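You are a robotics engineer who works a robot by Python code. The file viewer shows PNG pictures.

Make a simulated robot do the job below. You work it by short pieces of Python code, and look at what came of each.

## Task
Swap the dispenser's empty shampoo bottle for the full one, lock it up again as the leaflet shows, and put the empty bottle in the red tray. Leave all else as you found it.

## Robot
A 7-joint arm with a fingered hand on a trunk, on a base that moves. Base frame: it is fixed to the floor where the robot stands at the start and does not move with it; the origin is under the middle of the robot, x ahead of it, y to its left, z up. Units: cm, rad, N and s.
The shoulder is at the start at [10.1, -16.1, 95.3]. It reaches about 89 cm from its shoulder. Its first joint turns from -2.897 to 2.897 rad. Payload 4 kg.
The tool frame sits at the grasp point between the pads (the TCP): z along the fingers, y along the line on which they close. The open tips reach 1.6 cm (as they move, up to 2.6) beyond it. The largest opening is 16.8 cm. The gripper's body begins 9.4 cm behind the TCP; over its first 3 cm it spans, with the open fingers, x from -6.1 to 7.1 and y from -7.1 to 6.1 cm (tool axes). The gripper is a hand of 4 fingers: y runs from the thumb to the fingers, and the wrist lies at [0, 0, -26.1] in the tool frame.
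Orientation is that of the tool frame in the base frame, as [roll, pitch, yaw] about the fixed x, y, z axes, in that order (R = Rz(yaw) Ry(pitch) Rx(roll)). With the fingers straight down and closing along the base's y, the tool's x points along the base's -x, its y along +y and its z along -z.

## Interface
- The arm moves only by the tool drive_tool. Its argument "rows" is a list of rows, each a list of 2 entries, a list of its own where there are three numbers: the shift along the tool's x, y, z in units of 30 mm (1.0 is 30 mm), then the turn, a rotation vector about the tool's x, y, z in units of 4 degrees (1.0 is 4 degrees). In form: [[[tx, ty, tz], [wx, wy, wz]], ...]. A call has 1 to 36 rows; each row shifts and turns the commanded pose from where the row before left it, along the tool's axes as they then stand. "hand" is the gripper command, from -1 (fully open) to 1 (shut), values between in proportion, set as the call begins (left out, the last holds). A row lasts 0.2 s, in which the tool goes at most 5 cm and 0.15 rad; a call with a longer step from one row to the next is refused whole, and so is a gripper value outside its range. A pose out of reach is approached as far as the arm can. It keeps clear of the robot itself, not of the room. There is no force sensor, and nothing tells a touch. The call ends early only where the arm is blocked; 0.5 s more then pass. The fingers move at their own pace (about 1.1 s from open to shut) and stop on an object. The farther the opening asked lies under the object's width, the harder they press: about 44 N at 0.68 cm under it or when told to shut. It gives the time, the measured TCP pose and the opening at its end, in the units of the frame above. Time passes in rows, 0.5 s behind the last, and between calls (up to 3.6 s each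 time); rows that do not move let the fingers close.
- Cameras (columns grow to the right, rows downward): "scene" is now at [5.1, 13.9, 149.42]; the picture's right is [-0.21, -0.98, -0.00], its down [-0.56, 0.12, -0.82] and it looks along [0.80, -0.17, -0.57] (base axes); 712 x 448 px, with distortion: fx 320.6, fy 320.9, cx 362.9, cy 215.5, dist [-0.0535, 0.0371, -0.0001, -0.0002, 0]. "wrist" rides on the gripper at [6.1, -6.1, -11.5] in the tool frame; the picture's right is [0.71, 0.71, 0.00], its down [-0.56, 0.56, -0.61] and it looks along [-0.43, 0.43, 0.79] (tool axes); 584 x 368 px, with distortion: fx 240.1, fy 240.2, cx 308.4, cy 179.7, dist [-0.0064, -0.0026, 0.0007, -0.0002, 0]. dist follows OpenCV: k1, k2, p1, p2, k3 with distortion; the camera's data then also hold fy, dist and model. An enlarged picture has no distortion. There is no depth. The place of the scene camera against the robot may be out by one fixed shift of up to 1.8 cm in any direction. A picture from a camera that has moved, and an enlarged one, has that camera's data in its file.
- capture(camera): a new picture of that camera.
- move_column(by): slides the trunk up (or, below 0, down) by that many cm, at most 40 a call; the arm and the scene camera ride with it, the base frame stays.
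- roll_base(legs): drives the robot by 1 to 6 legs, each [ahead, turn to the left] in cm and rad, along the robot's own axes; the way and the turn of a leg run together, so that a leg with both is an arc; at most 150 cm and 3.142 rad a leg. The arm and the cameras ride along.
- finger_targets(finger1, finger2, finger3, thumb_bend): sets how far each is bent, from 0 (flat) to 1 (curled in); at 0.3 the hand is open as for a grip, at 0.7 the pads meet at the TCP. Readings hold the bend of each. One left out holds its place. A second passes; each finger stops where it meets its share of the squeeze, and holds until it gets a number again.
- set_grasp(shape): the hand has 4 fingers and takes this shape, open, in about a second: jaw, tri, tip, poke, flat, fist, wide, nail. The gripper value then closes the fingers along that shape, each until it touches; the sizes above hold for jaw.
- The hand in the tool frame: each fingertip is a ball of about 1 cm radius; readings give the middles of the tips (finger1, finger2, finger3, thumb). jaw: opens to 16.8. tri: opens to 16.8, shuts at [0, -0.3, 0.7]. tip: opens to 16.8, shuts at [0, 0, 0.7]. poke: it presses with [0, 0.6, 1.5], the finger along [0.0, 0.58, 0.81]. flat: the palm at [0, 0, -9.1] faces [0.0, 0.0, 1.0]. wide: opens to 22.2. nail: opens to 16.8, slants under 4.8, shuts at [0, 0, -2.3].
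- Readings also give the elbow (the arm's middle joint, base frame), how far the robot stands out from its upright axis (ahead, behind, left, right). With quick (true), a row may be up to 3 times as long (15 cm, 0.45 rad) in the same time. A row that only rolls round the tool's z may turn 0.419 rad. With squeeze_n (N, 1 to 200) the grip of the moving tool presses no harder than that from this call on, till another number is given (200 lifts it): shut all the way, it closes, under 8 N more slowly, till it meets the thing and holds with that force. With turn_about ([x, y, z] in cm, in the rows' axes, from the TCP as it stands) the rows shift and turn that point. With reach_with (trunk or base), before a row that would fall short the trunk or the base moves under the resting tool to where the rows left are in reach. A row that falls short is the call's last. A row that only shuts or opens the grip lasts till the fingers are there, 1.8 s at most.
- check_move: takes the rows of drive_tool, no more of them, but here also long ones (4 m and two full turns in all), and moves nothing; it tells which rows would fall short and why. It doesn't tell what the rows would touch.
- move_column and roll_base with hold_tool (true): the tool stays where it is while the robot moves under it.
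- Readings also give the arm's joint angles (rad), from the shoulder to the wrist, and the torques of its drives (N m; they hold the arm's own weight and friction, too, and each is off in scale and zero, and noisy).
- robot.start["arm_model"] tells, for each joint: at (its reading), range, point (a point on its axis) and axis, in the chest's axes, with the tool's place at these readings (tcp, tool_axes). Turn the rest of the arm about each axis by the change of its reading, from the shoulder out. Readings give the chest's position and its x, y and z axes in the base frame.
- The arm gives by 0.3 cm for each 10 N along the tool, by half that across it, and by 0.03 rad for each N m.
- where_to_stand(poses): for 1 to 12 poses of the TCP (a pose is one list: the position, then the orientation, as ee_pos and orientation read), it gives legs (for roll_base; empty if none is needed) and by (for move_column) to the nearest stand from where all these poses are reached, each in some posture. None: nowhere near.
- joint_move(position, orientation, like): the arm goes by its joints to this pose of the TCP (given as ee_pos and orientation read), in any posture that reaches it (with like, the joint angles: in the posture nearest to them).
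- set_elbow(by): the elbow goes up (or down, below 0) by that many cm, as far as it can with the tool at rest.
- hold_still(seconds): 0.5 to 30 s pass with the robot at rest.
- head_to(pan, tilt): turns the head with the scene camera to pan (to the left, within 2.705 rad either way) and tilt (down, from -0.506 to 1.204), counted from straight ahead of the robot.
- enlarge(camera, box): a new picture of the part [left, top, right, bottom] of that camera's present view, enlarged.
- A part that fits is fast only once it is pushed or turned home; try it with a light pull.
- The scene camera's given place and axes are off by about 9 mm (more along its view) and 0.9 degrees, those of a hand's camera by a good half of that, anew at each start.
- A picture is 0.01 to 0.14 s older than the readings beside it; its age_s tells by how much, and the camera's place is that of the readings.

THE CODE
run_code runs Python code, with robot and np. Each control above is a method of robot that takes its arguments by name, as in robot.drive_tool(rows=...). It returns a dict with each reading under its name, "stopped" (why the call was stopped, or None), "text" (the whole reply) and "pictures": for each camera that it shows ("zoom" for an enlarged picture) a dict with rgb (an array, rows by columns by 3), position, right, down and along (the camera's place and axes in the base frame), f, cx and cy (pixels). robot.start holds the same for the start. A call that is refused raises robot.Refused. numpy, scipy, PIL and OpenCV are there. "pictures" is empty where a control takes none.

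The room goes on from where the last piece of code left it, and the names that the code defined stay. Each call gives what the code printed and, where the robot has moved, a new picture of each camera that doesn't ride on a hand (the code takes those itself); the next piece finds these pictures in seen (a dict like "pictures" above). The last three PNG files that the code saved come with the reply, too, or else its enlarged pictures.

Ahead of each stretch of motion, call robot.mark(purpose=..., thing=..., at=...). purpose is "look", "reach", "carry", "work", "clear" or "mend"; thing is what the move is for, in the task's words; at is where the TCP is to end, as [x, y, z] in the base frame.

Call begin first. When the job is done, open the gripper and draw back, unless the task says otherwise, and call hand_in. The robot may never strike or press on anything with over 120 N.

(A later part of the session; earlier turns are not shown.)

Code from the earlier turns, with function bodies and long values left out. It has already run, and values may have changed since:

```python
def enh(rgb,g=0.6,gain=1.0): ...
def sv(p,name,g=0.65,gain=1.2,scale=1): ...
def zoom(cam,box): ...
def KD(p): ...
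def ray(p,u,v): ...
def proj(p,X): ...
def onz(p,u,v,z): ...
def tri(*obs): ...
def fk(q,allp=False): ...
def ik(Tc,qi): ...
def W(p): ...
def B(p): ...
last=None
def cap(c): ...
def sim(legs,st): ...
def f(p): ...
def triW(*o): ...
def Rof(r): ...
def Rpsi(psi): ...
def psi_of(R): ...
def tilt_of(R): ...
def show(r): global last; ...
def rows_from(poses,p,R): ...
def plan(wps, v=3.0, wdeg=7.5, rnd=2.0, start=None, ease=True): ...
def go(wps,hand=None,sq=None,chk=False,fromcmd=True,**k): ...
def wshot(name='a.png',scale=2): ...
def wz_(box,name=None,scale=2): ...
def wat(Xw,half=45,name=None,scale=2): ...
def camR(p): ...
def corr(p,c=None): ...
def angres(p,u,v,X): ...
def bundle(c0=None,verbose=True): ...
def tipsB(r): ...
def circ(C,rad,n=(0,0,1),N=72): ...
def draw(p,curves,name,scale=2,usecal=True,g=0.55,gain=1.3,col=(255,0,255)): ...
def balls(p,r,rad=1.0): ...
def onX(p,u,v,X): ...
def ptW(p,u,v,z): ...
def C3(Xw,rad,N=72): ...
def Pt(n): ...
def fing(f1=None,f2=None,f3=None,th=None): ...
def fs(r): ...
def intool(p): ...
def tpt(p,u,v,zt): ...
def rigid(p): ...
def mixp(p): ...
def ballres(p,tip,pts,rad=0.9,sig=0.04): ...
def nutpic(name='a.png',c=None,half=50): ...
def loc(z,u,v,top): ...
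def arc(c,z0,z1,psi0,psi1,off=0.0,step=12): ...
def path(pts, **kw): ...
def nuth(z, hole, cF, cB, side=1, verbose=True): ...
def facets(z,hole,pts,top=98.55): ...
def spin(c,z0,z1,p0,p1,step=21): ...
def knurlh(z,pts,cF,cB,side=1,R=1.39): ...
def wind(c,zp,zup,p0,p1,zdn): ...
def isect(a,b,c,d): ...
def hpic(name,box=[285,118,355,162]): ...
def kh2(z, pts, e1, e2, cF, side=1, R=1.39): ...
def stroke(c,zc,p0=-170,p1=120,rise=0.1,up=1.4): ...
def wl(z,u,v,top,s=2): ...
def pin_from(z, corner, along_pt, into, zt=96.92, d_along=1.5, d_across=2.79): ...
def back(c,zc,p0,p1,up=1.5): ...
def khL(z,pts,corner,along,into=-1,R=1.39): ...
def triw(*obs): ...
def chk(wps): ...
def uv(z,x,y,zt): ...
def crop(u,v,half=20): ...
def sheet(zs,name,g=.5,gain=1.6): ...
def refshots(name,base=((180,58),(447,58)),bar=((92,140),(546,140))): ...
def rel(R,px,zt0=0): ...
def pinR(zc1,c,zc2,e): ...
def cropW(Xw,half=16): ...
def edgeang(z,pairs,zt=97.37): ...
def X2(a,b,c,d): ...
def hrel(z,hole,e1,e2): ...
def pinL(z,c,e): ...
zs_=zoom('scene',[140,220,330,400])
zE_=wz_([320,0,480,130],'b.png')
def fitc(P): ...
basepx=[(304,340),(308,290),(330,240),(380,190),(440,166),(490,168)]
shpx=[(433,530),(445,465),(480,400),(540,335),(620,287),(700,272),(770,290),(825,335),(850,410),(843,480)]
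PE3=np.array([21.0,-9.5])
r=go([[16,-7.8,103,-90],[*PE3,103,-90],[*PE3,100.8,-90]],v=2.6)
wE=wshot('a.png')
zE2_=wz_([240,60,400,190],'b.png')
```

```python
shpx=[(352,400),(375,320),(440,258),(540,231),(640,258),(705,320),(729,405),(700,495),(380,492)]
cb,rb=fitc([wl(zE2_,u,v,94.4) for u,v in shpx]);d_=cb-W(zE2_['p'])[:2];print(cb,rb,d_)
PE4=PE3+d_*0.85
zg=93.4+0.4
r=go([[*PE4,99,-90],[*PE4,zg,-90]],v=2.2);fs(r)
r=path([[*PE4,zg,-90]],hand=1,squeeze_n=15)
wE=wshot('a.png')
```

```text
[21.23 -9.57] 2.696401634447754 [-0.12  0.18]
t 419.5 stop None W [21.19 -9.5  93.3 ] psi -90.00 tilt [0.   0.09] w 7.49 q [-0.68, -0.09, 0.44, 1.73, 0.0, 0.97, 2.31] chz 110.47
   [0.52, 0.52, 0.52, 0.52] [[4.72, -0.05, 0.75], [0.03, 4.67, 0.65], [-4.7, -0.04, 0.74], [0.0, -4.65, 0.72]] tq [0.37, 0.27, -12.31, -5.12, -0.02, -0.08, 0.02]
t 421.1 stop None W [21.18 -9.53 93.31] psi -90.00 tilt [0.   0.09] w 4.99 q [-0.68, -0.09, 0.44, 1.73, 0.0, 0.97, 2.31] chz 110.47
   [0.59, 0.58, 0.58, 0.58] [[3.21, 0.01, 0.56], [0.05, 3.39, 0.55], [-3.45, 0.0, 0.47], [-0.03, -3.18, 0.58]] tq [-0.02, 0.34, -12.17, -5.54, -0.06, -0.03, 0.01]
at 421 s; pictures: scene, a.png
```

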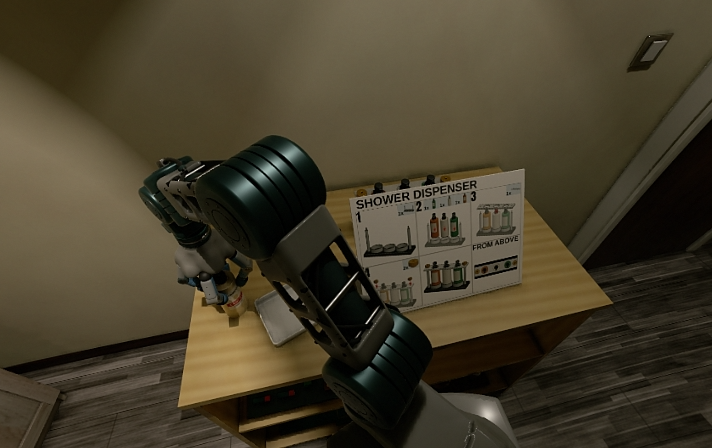

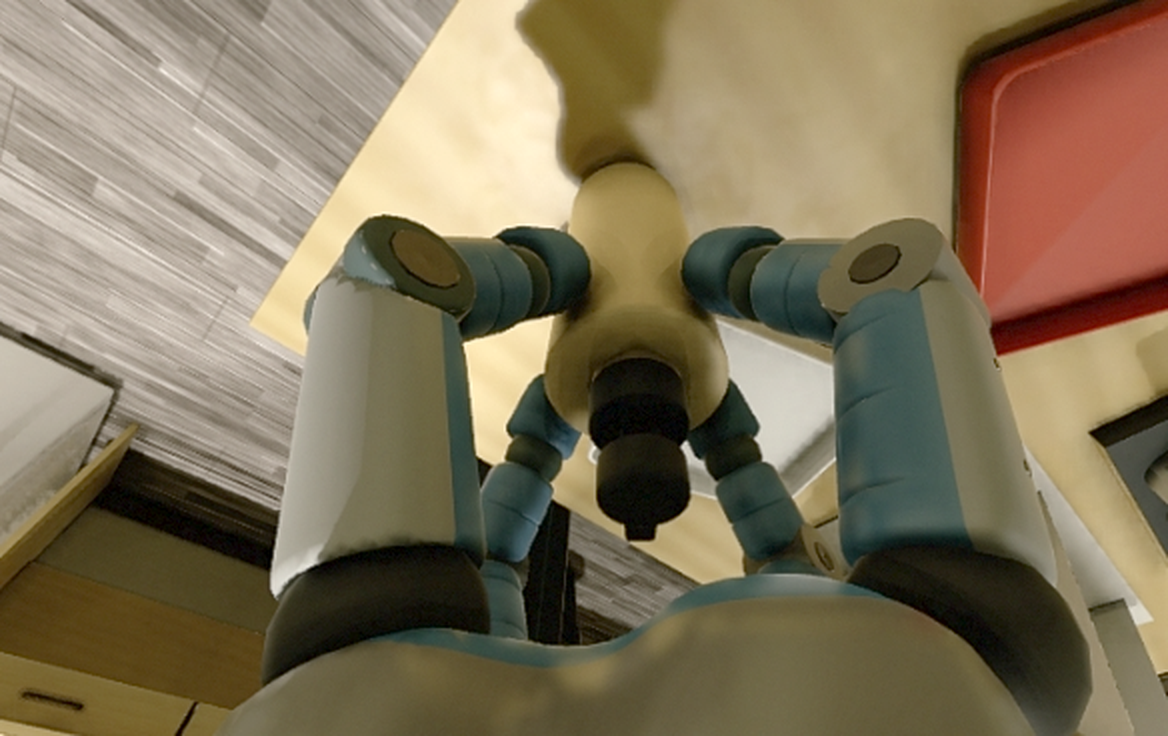

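```python
TC=np.array([38.2,-23.8])
robot.mark(purpose='carry',thing='empty shampoo bottle',at=B([*TC,93.7]).tolist())
r=go([[*PE4,99.5,-90],[*TC,99.5,-90],[*TC,96.0,-90]],v=2.6,rnd=2.2);fs(r)
wE=wshot('a.png')
```

```text
t 424.4 stop None W [ 38.26 -23.93  95.64] psi -90.00 tilt [0.   0.09] w 5.0 q [-0.41, 0.03, 0.7, 1.24, 0.0, 1.21, 1.92] chz 110.48
   [0.59, 0.58, 0.58, 0.58] [[3.21, 0.01, 0.56], [0.05, 3.39, 0.55], [-3.45, 0.0, 0.47], [-0.03, -3.18, 0.58]] tq [-0.72, 0.52, -15.0, -5.79, 0.04, -0.06, 0.04]
at 424 s; pictures: scene, a.png
```

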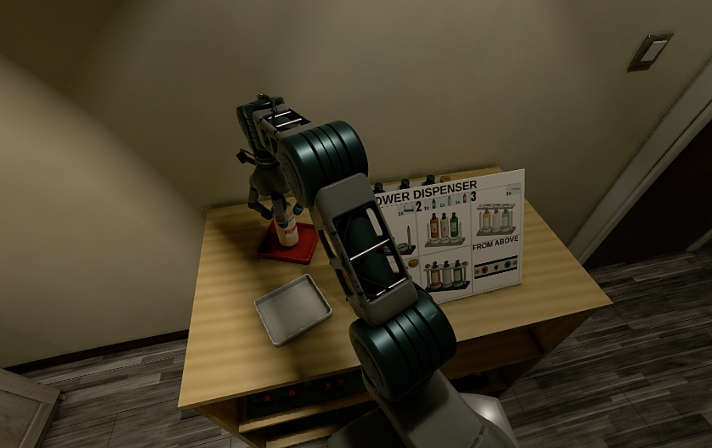

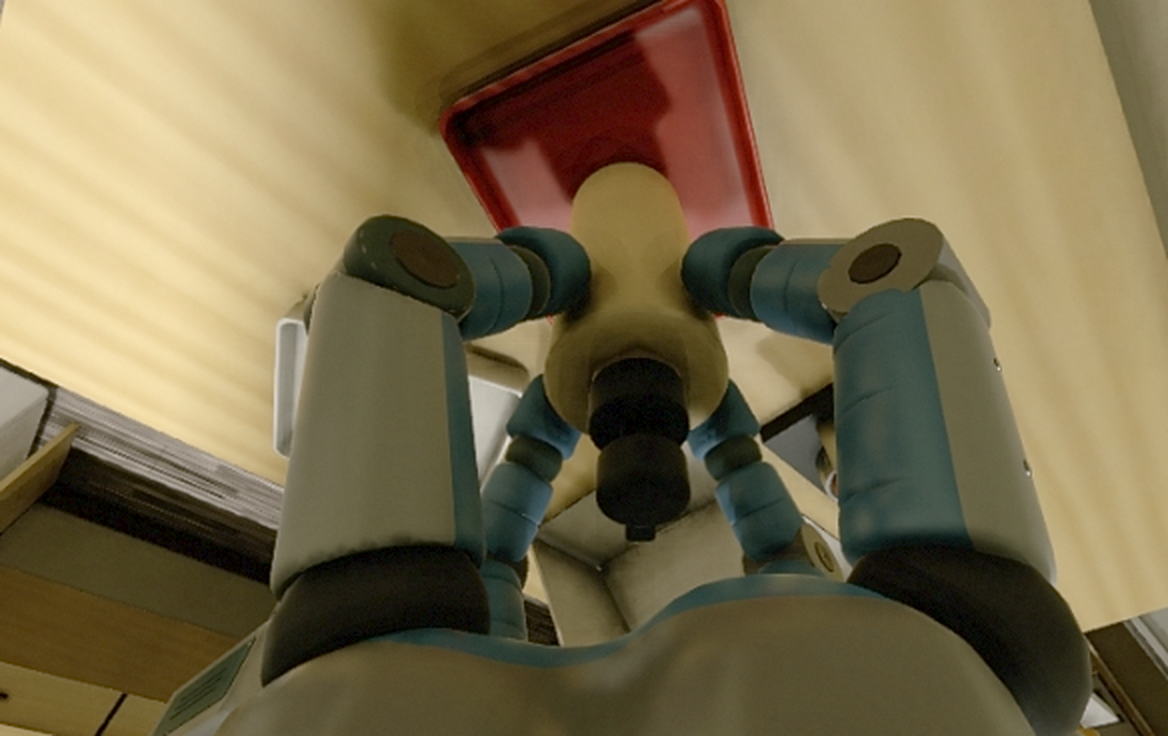

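```python
r=path([[*TC,95.3,-90],[*TC,94.6,-90],[*TC,94.15,-90],[*TC,93.9,-90]])
wE=wshot('a.png')
```

```text
t 425.5 stop None W [ 38.36 -23.99  93.57] psi -90.00 tilt [0.11 0.09] w 5.01 q [-0.41, 0.03, 0.72, 1.27, 0.0, 1.15, 1.92] chz 110.49
   [0.59, 0.58, 0.58, 0.58] [[3.21, 0.01, 0.56], [0.05, 3.39, 0.55], [-3.45, 0.0, 0.47], [-0.03, -3.18, 0.58]] tq [0.35, 0.14, -12.69, -4.81, 0.08, 0.01, 0.0]
at 426 s; pictures: scene, a.png
```

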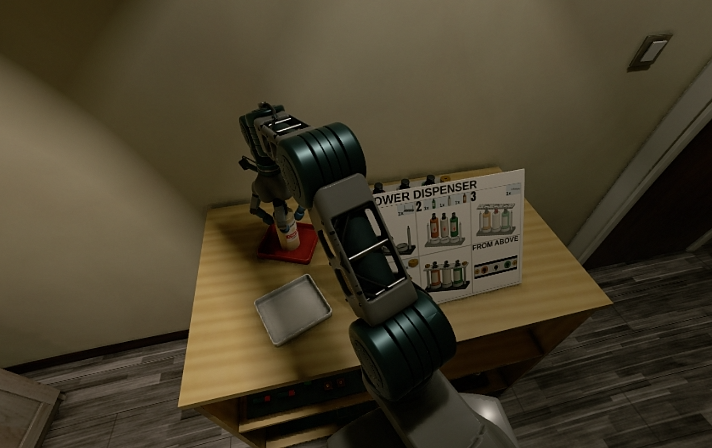

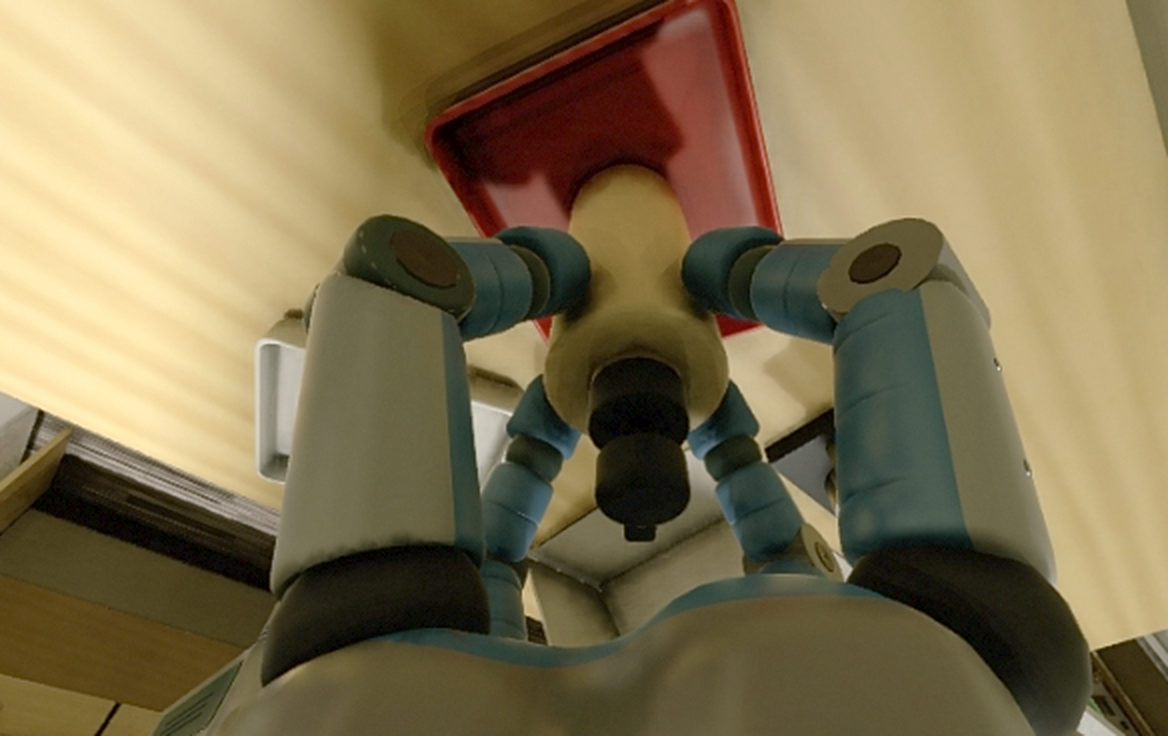

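```python
robot.mark(purpose='clear',thing='empty shampoo bottle',at=B([28,-22,114]).tolist())
r=path([[*TC,93.95,-90]],hand=0.0)
r=go([[*TC,106,-90],[28,-22,114,-90]],hand=-1,v=3,rnd=4);fs(r)
wFin=wshot('a.png')
zf=zoom('scene',[330,150,540,330]);sv(zf,'b.png',scale=2)
zf2=zoom('scene',[180,170,400,380]);sv(zf2,'c.png',scale=2)
```

```text
t 426.9 stop None W [ 38.34 -23.96  93.44] psi -90.00 tilt [0.   0.09] w 8.33 q [-0.41, 0.03, 0.72, 1.27, 0.0, 1.15, 1.92] chz 110.47
   [0.5, 0.5, 0.5, 0.5] [[5.13, 0.04, 0.71], [0.02, 5.13, 0.68], [-5.08, 0.03, 0.64], [-0.03, -5.17, 0.71]] tq [0.1, 0.45, -14.7, -5.59, -0.02, 0.01, 0.02]
t 429.6 stop None W [ 28.13 -22.21 113.37] psi -90.00 tilt [0.   0.09] w 16.76 q [-0.45, -0.04, 0.27, 1.25, -0.01, 1.61, 2.05] chz 110.42
   [0.3, 0.3, 0.3, 0.3] [[9.31, 0.01, 0.72], [0.02, 9.31, 0.67], [-9.31, -0.05, 0.72], [-0.05, -9.34, 0.64]] tq [-0.39, 0.05, -10.42, -6.15, 0.05, 0.08, -0.02]
at 430 s; pictures: scene, a.png, b.png, c.png
```

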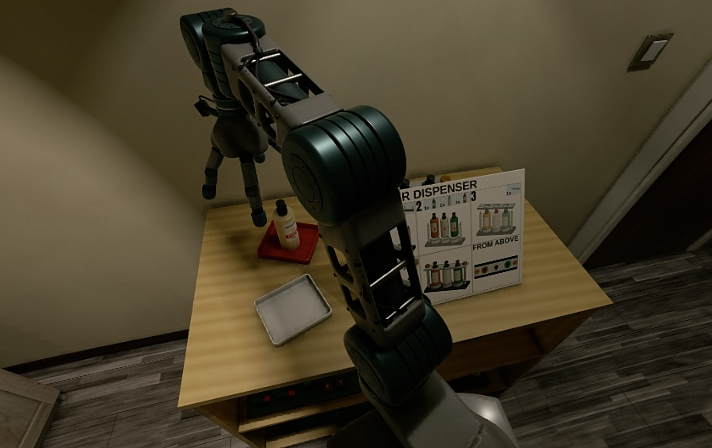

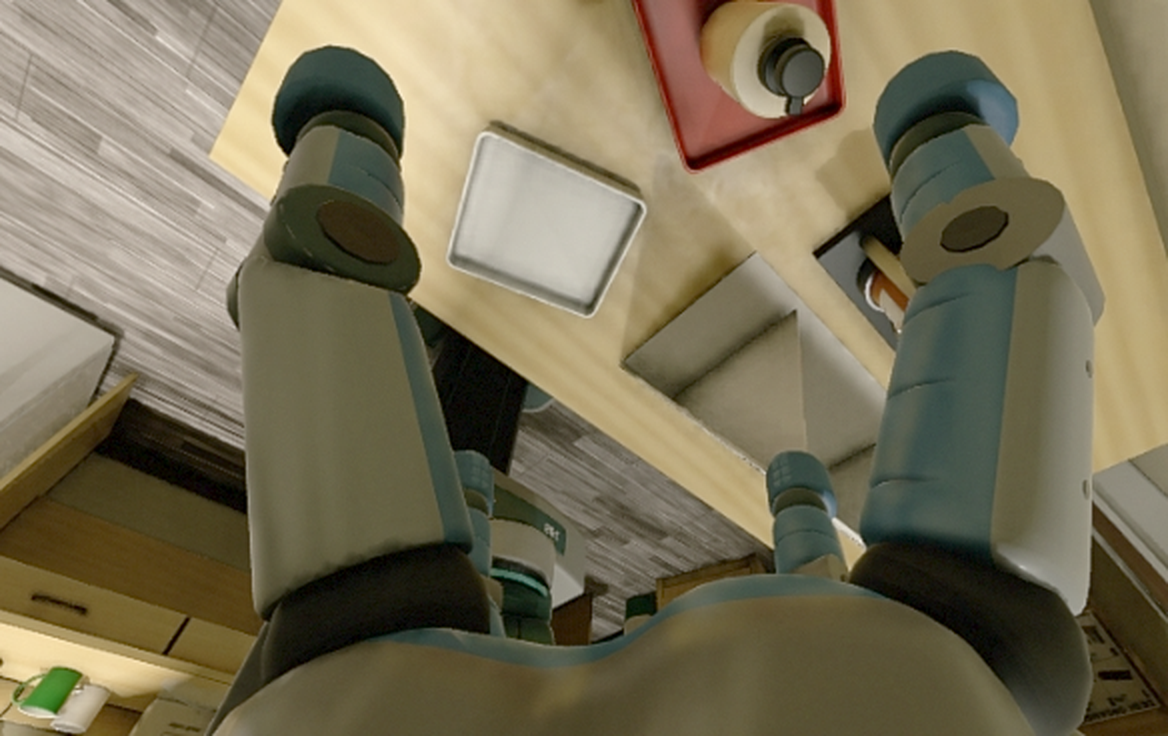

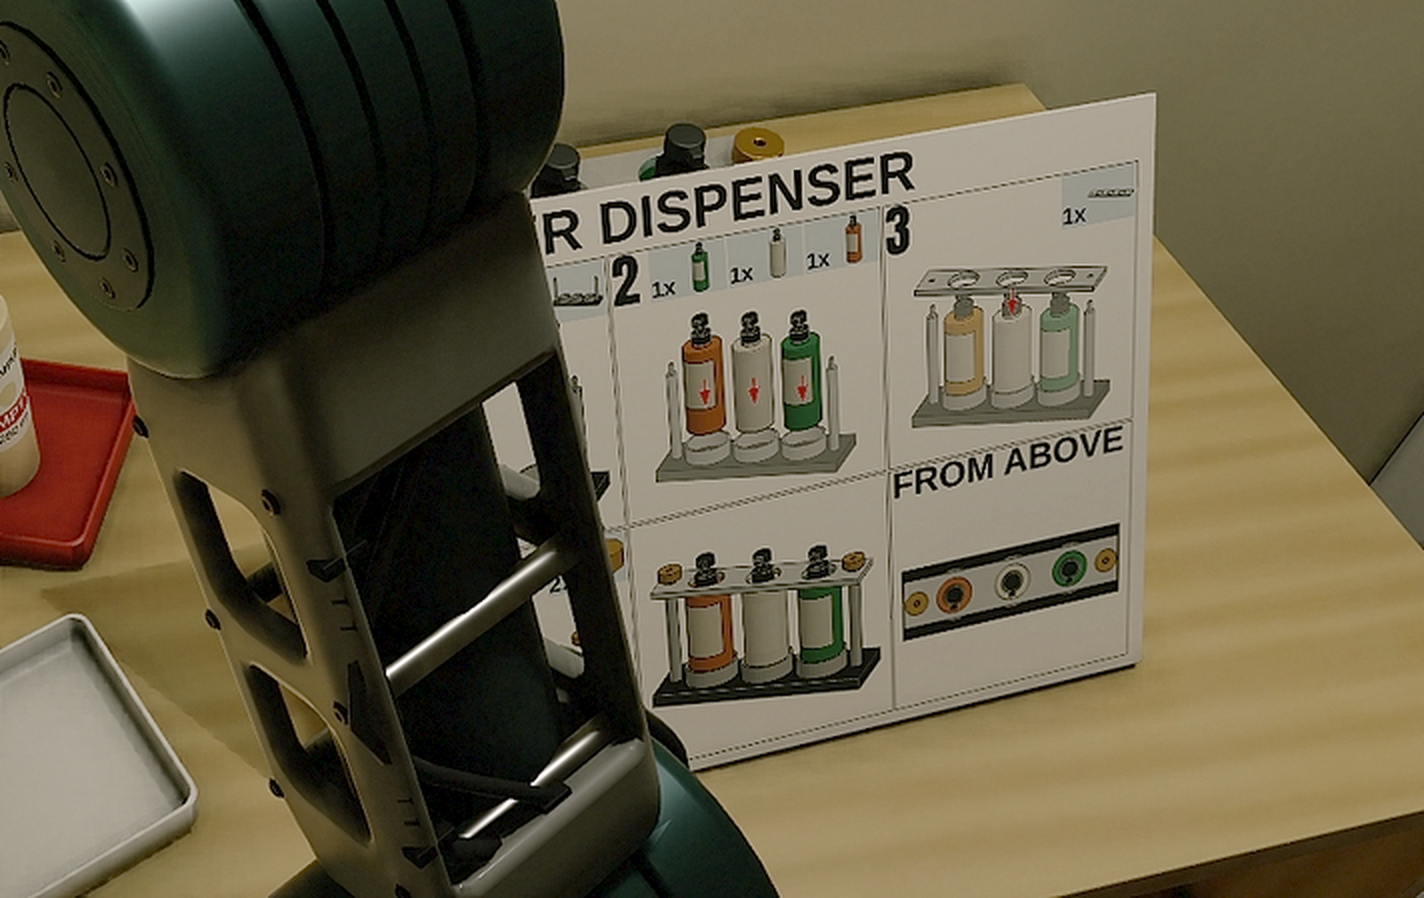

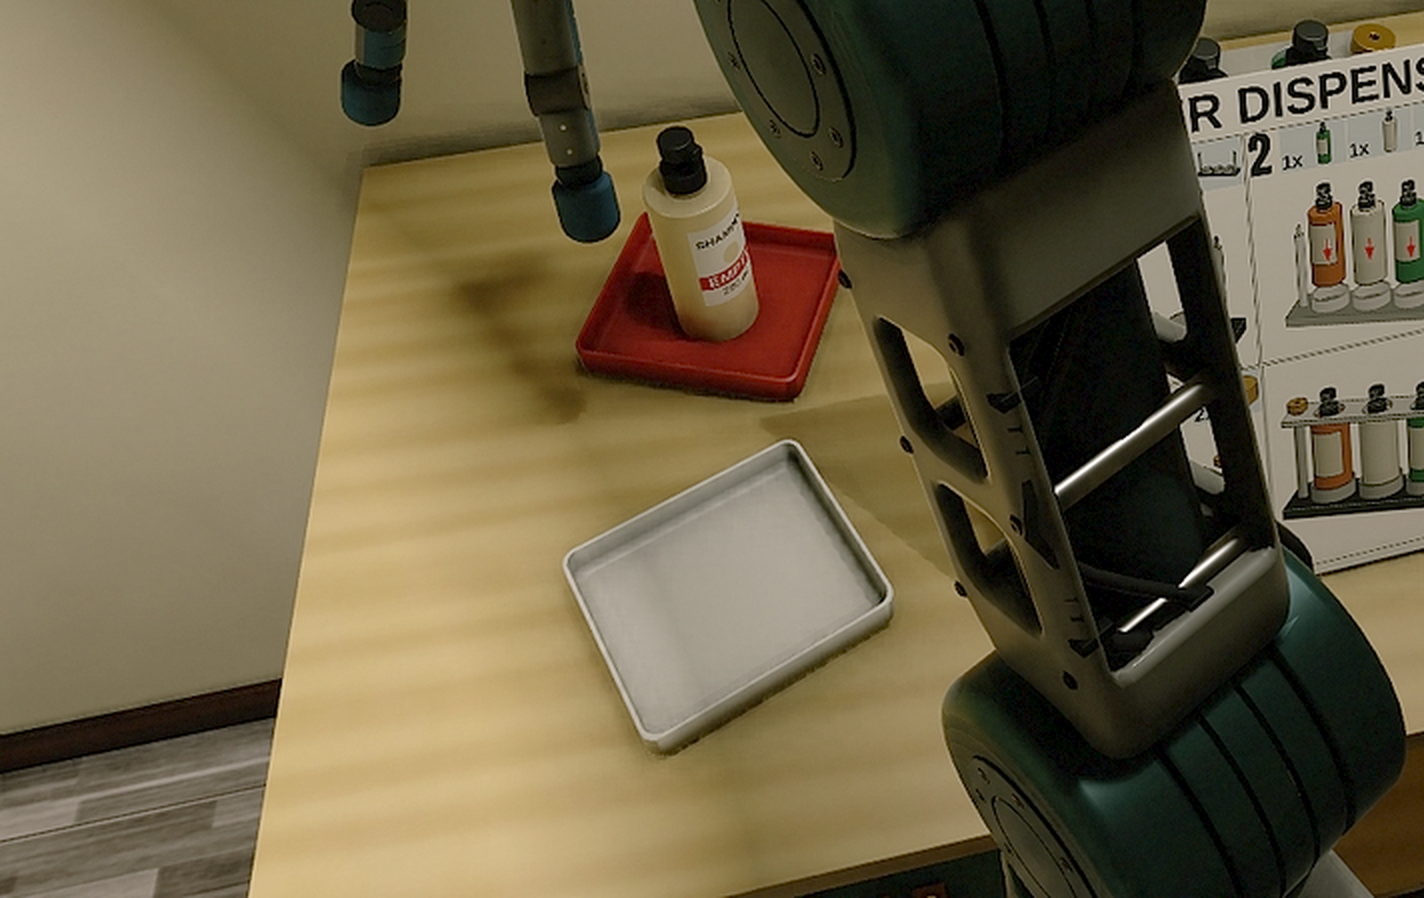

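Request:
hand_in()

```text
Handed in.
```

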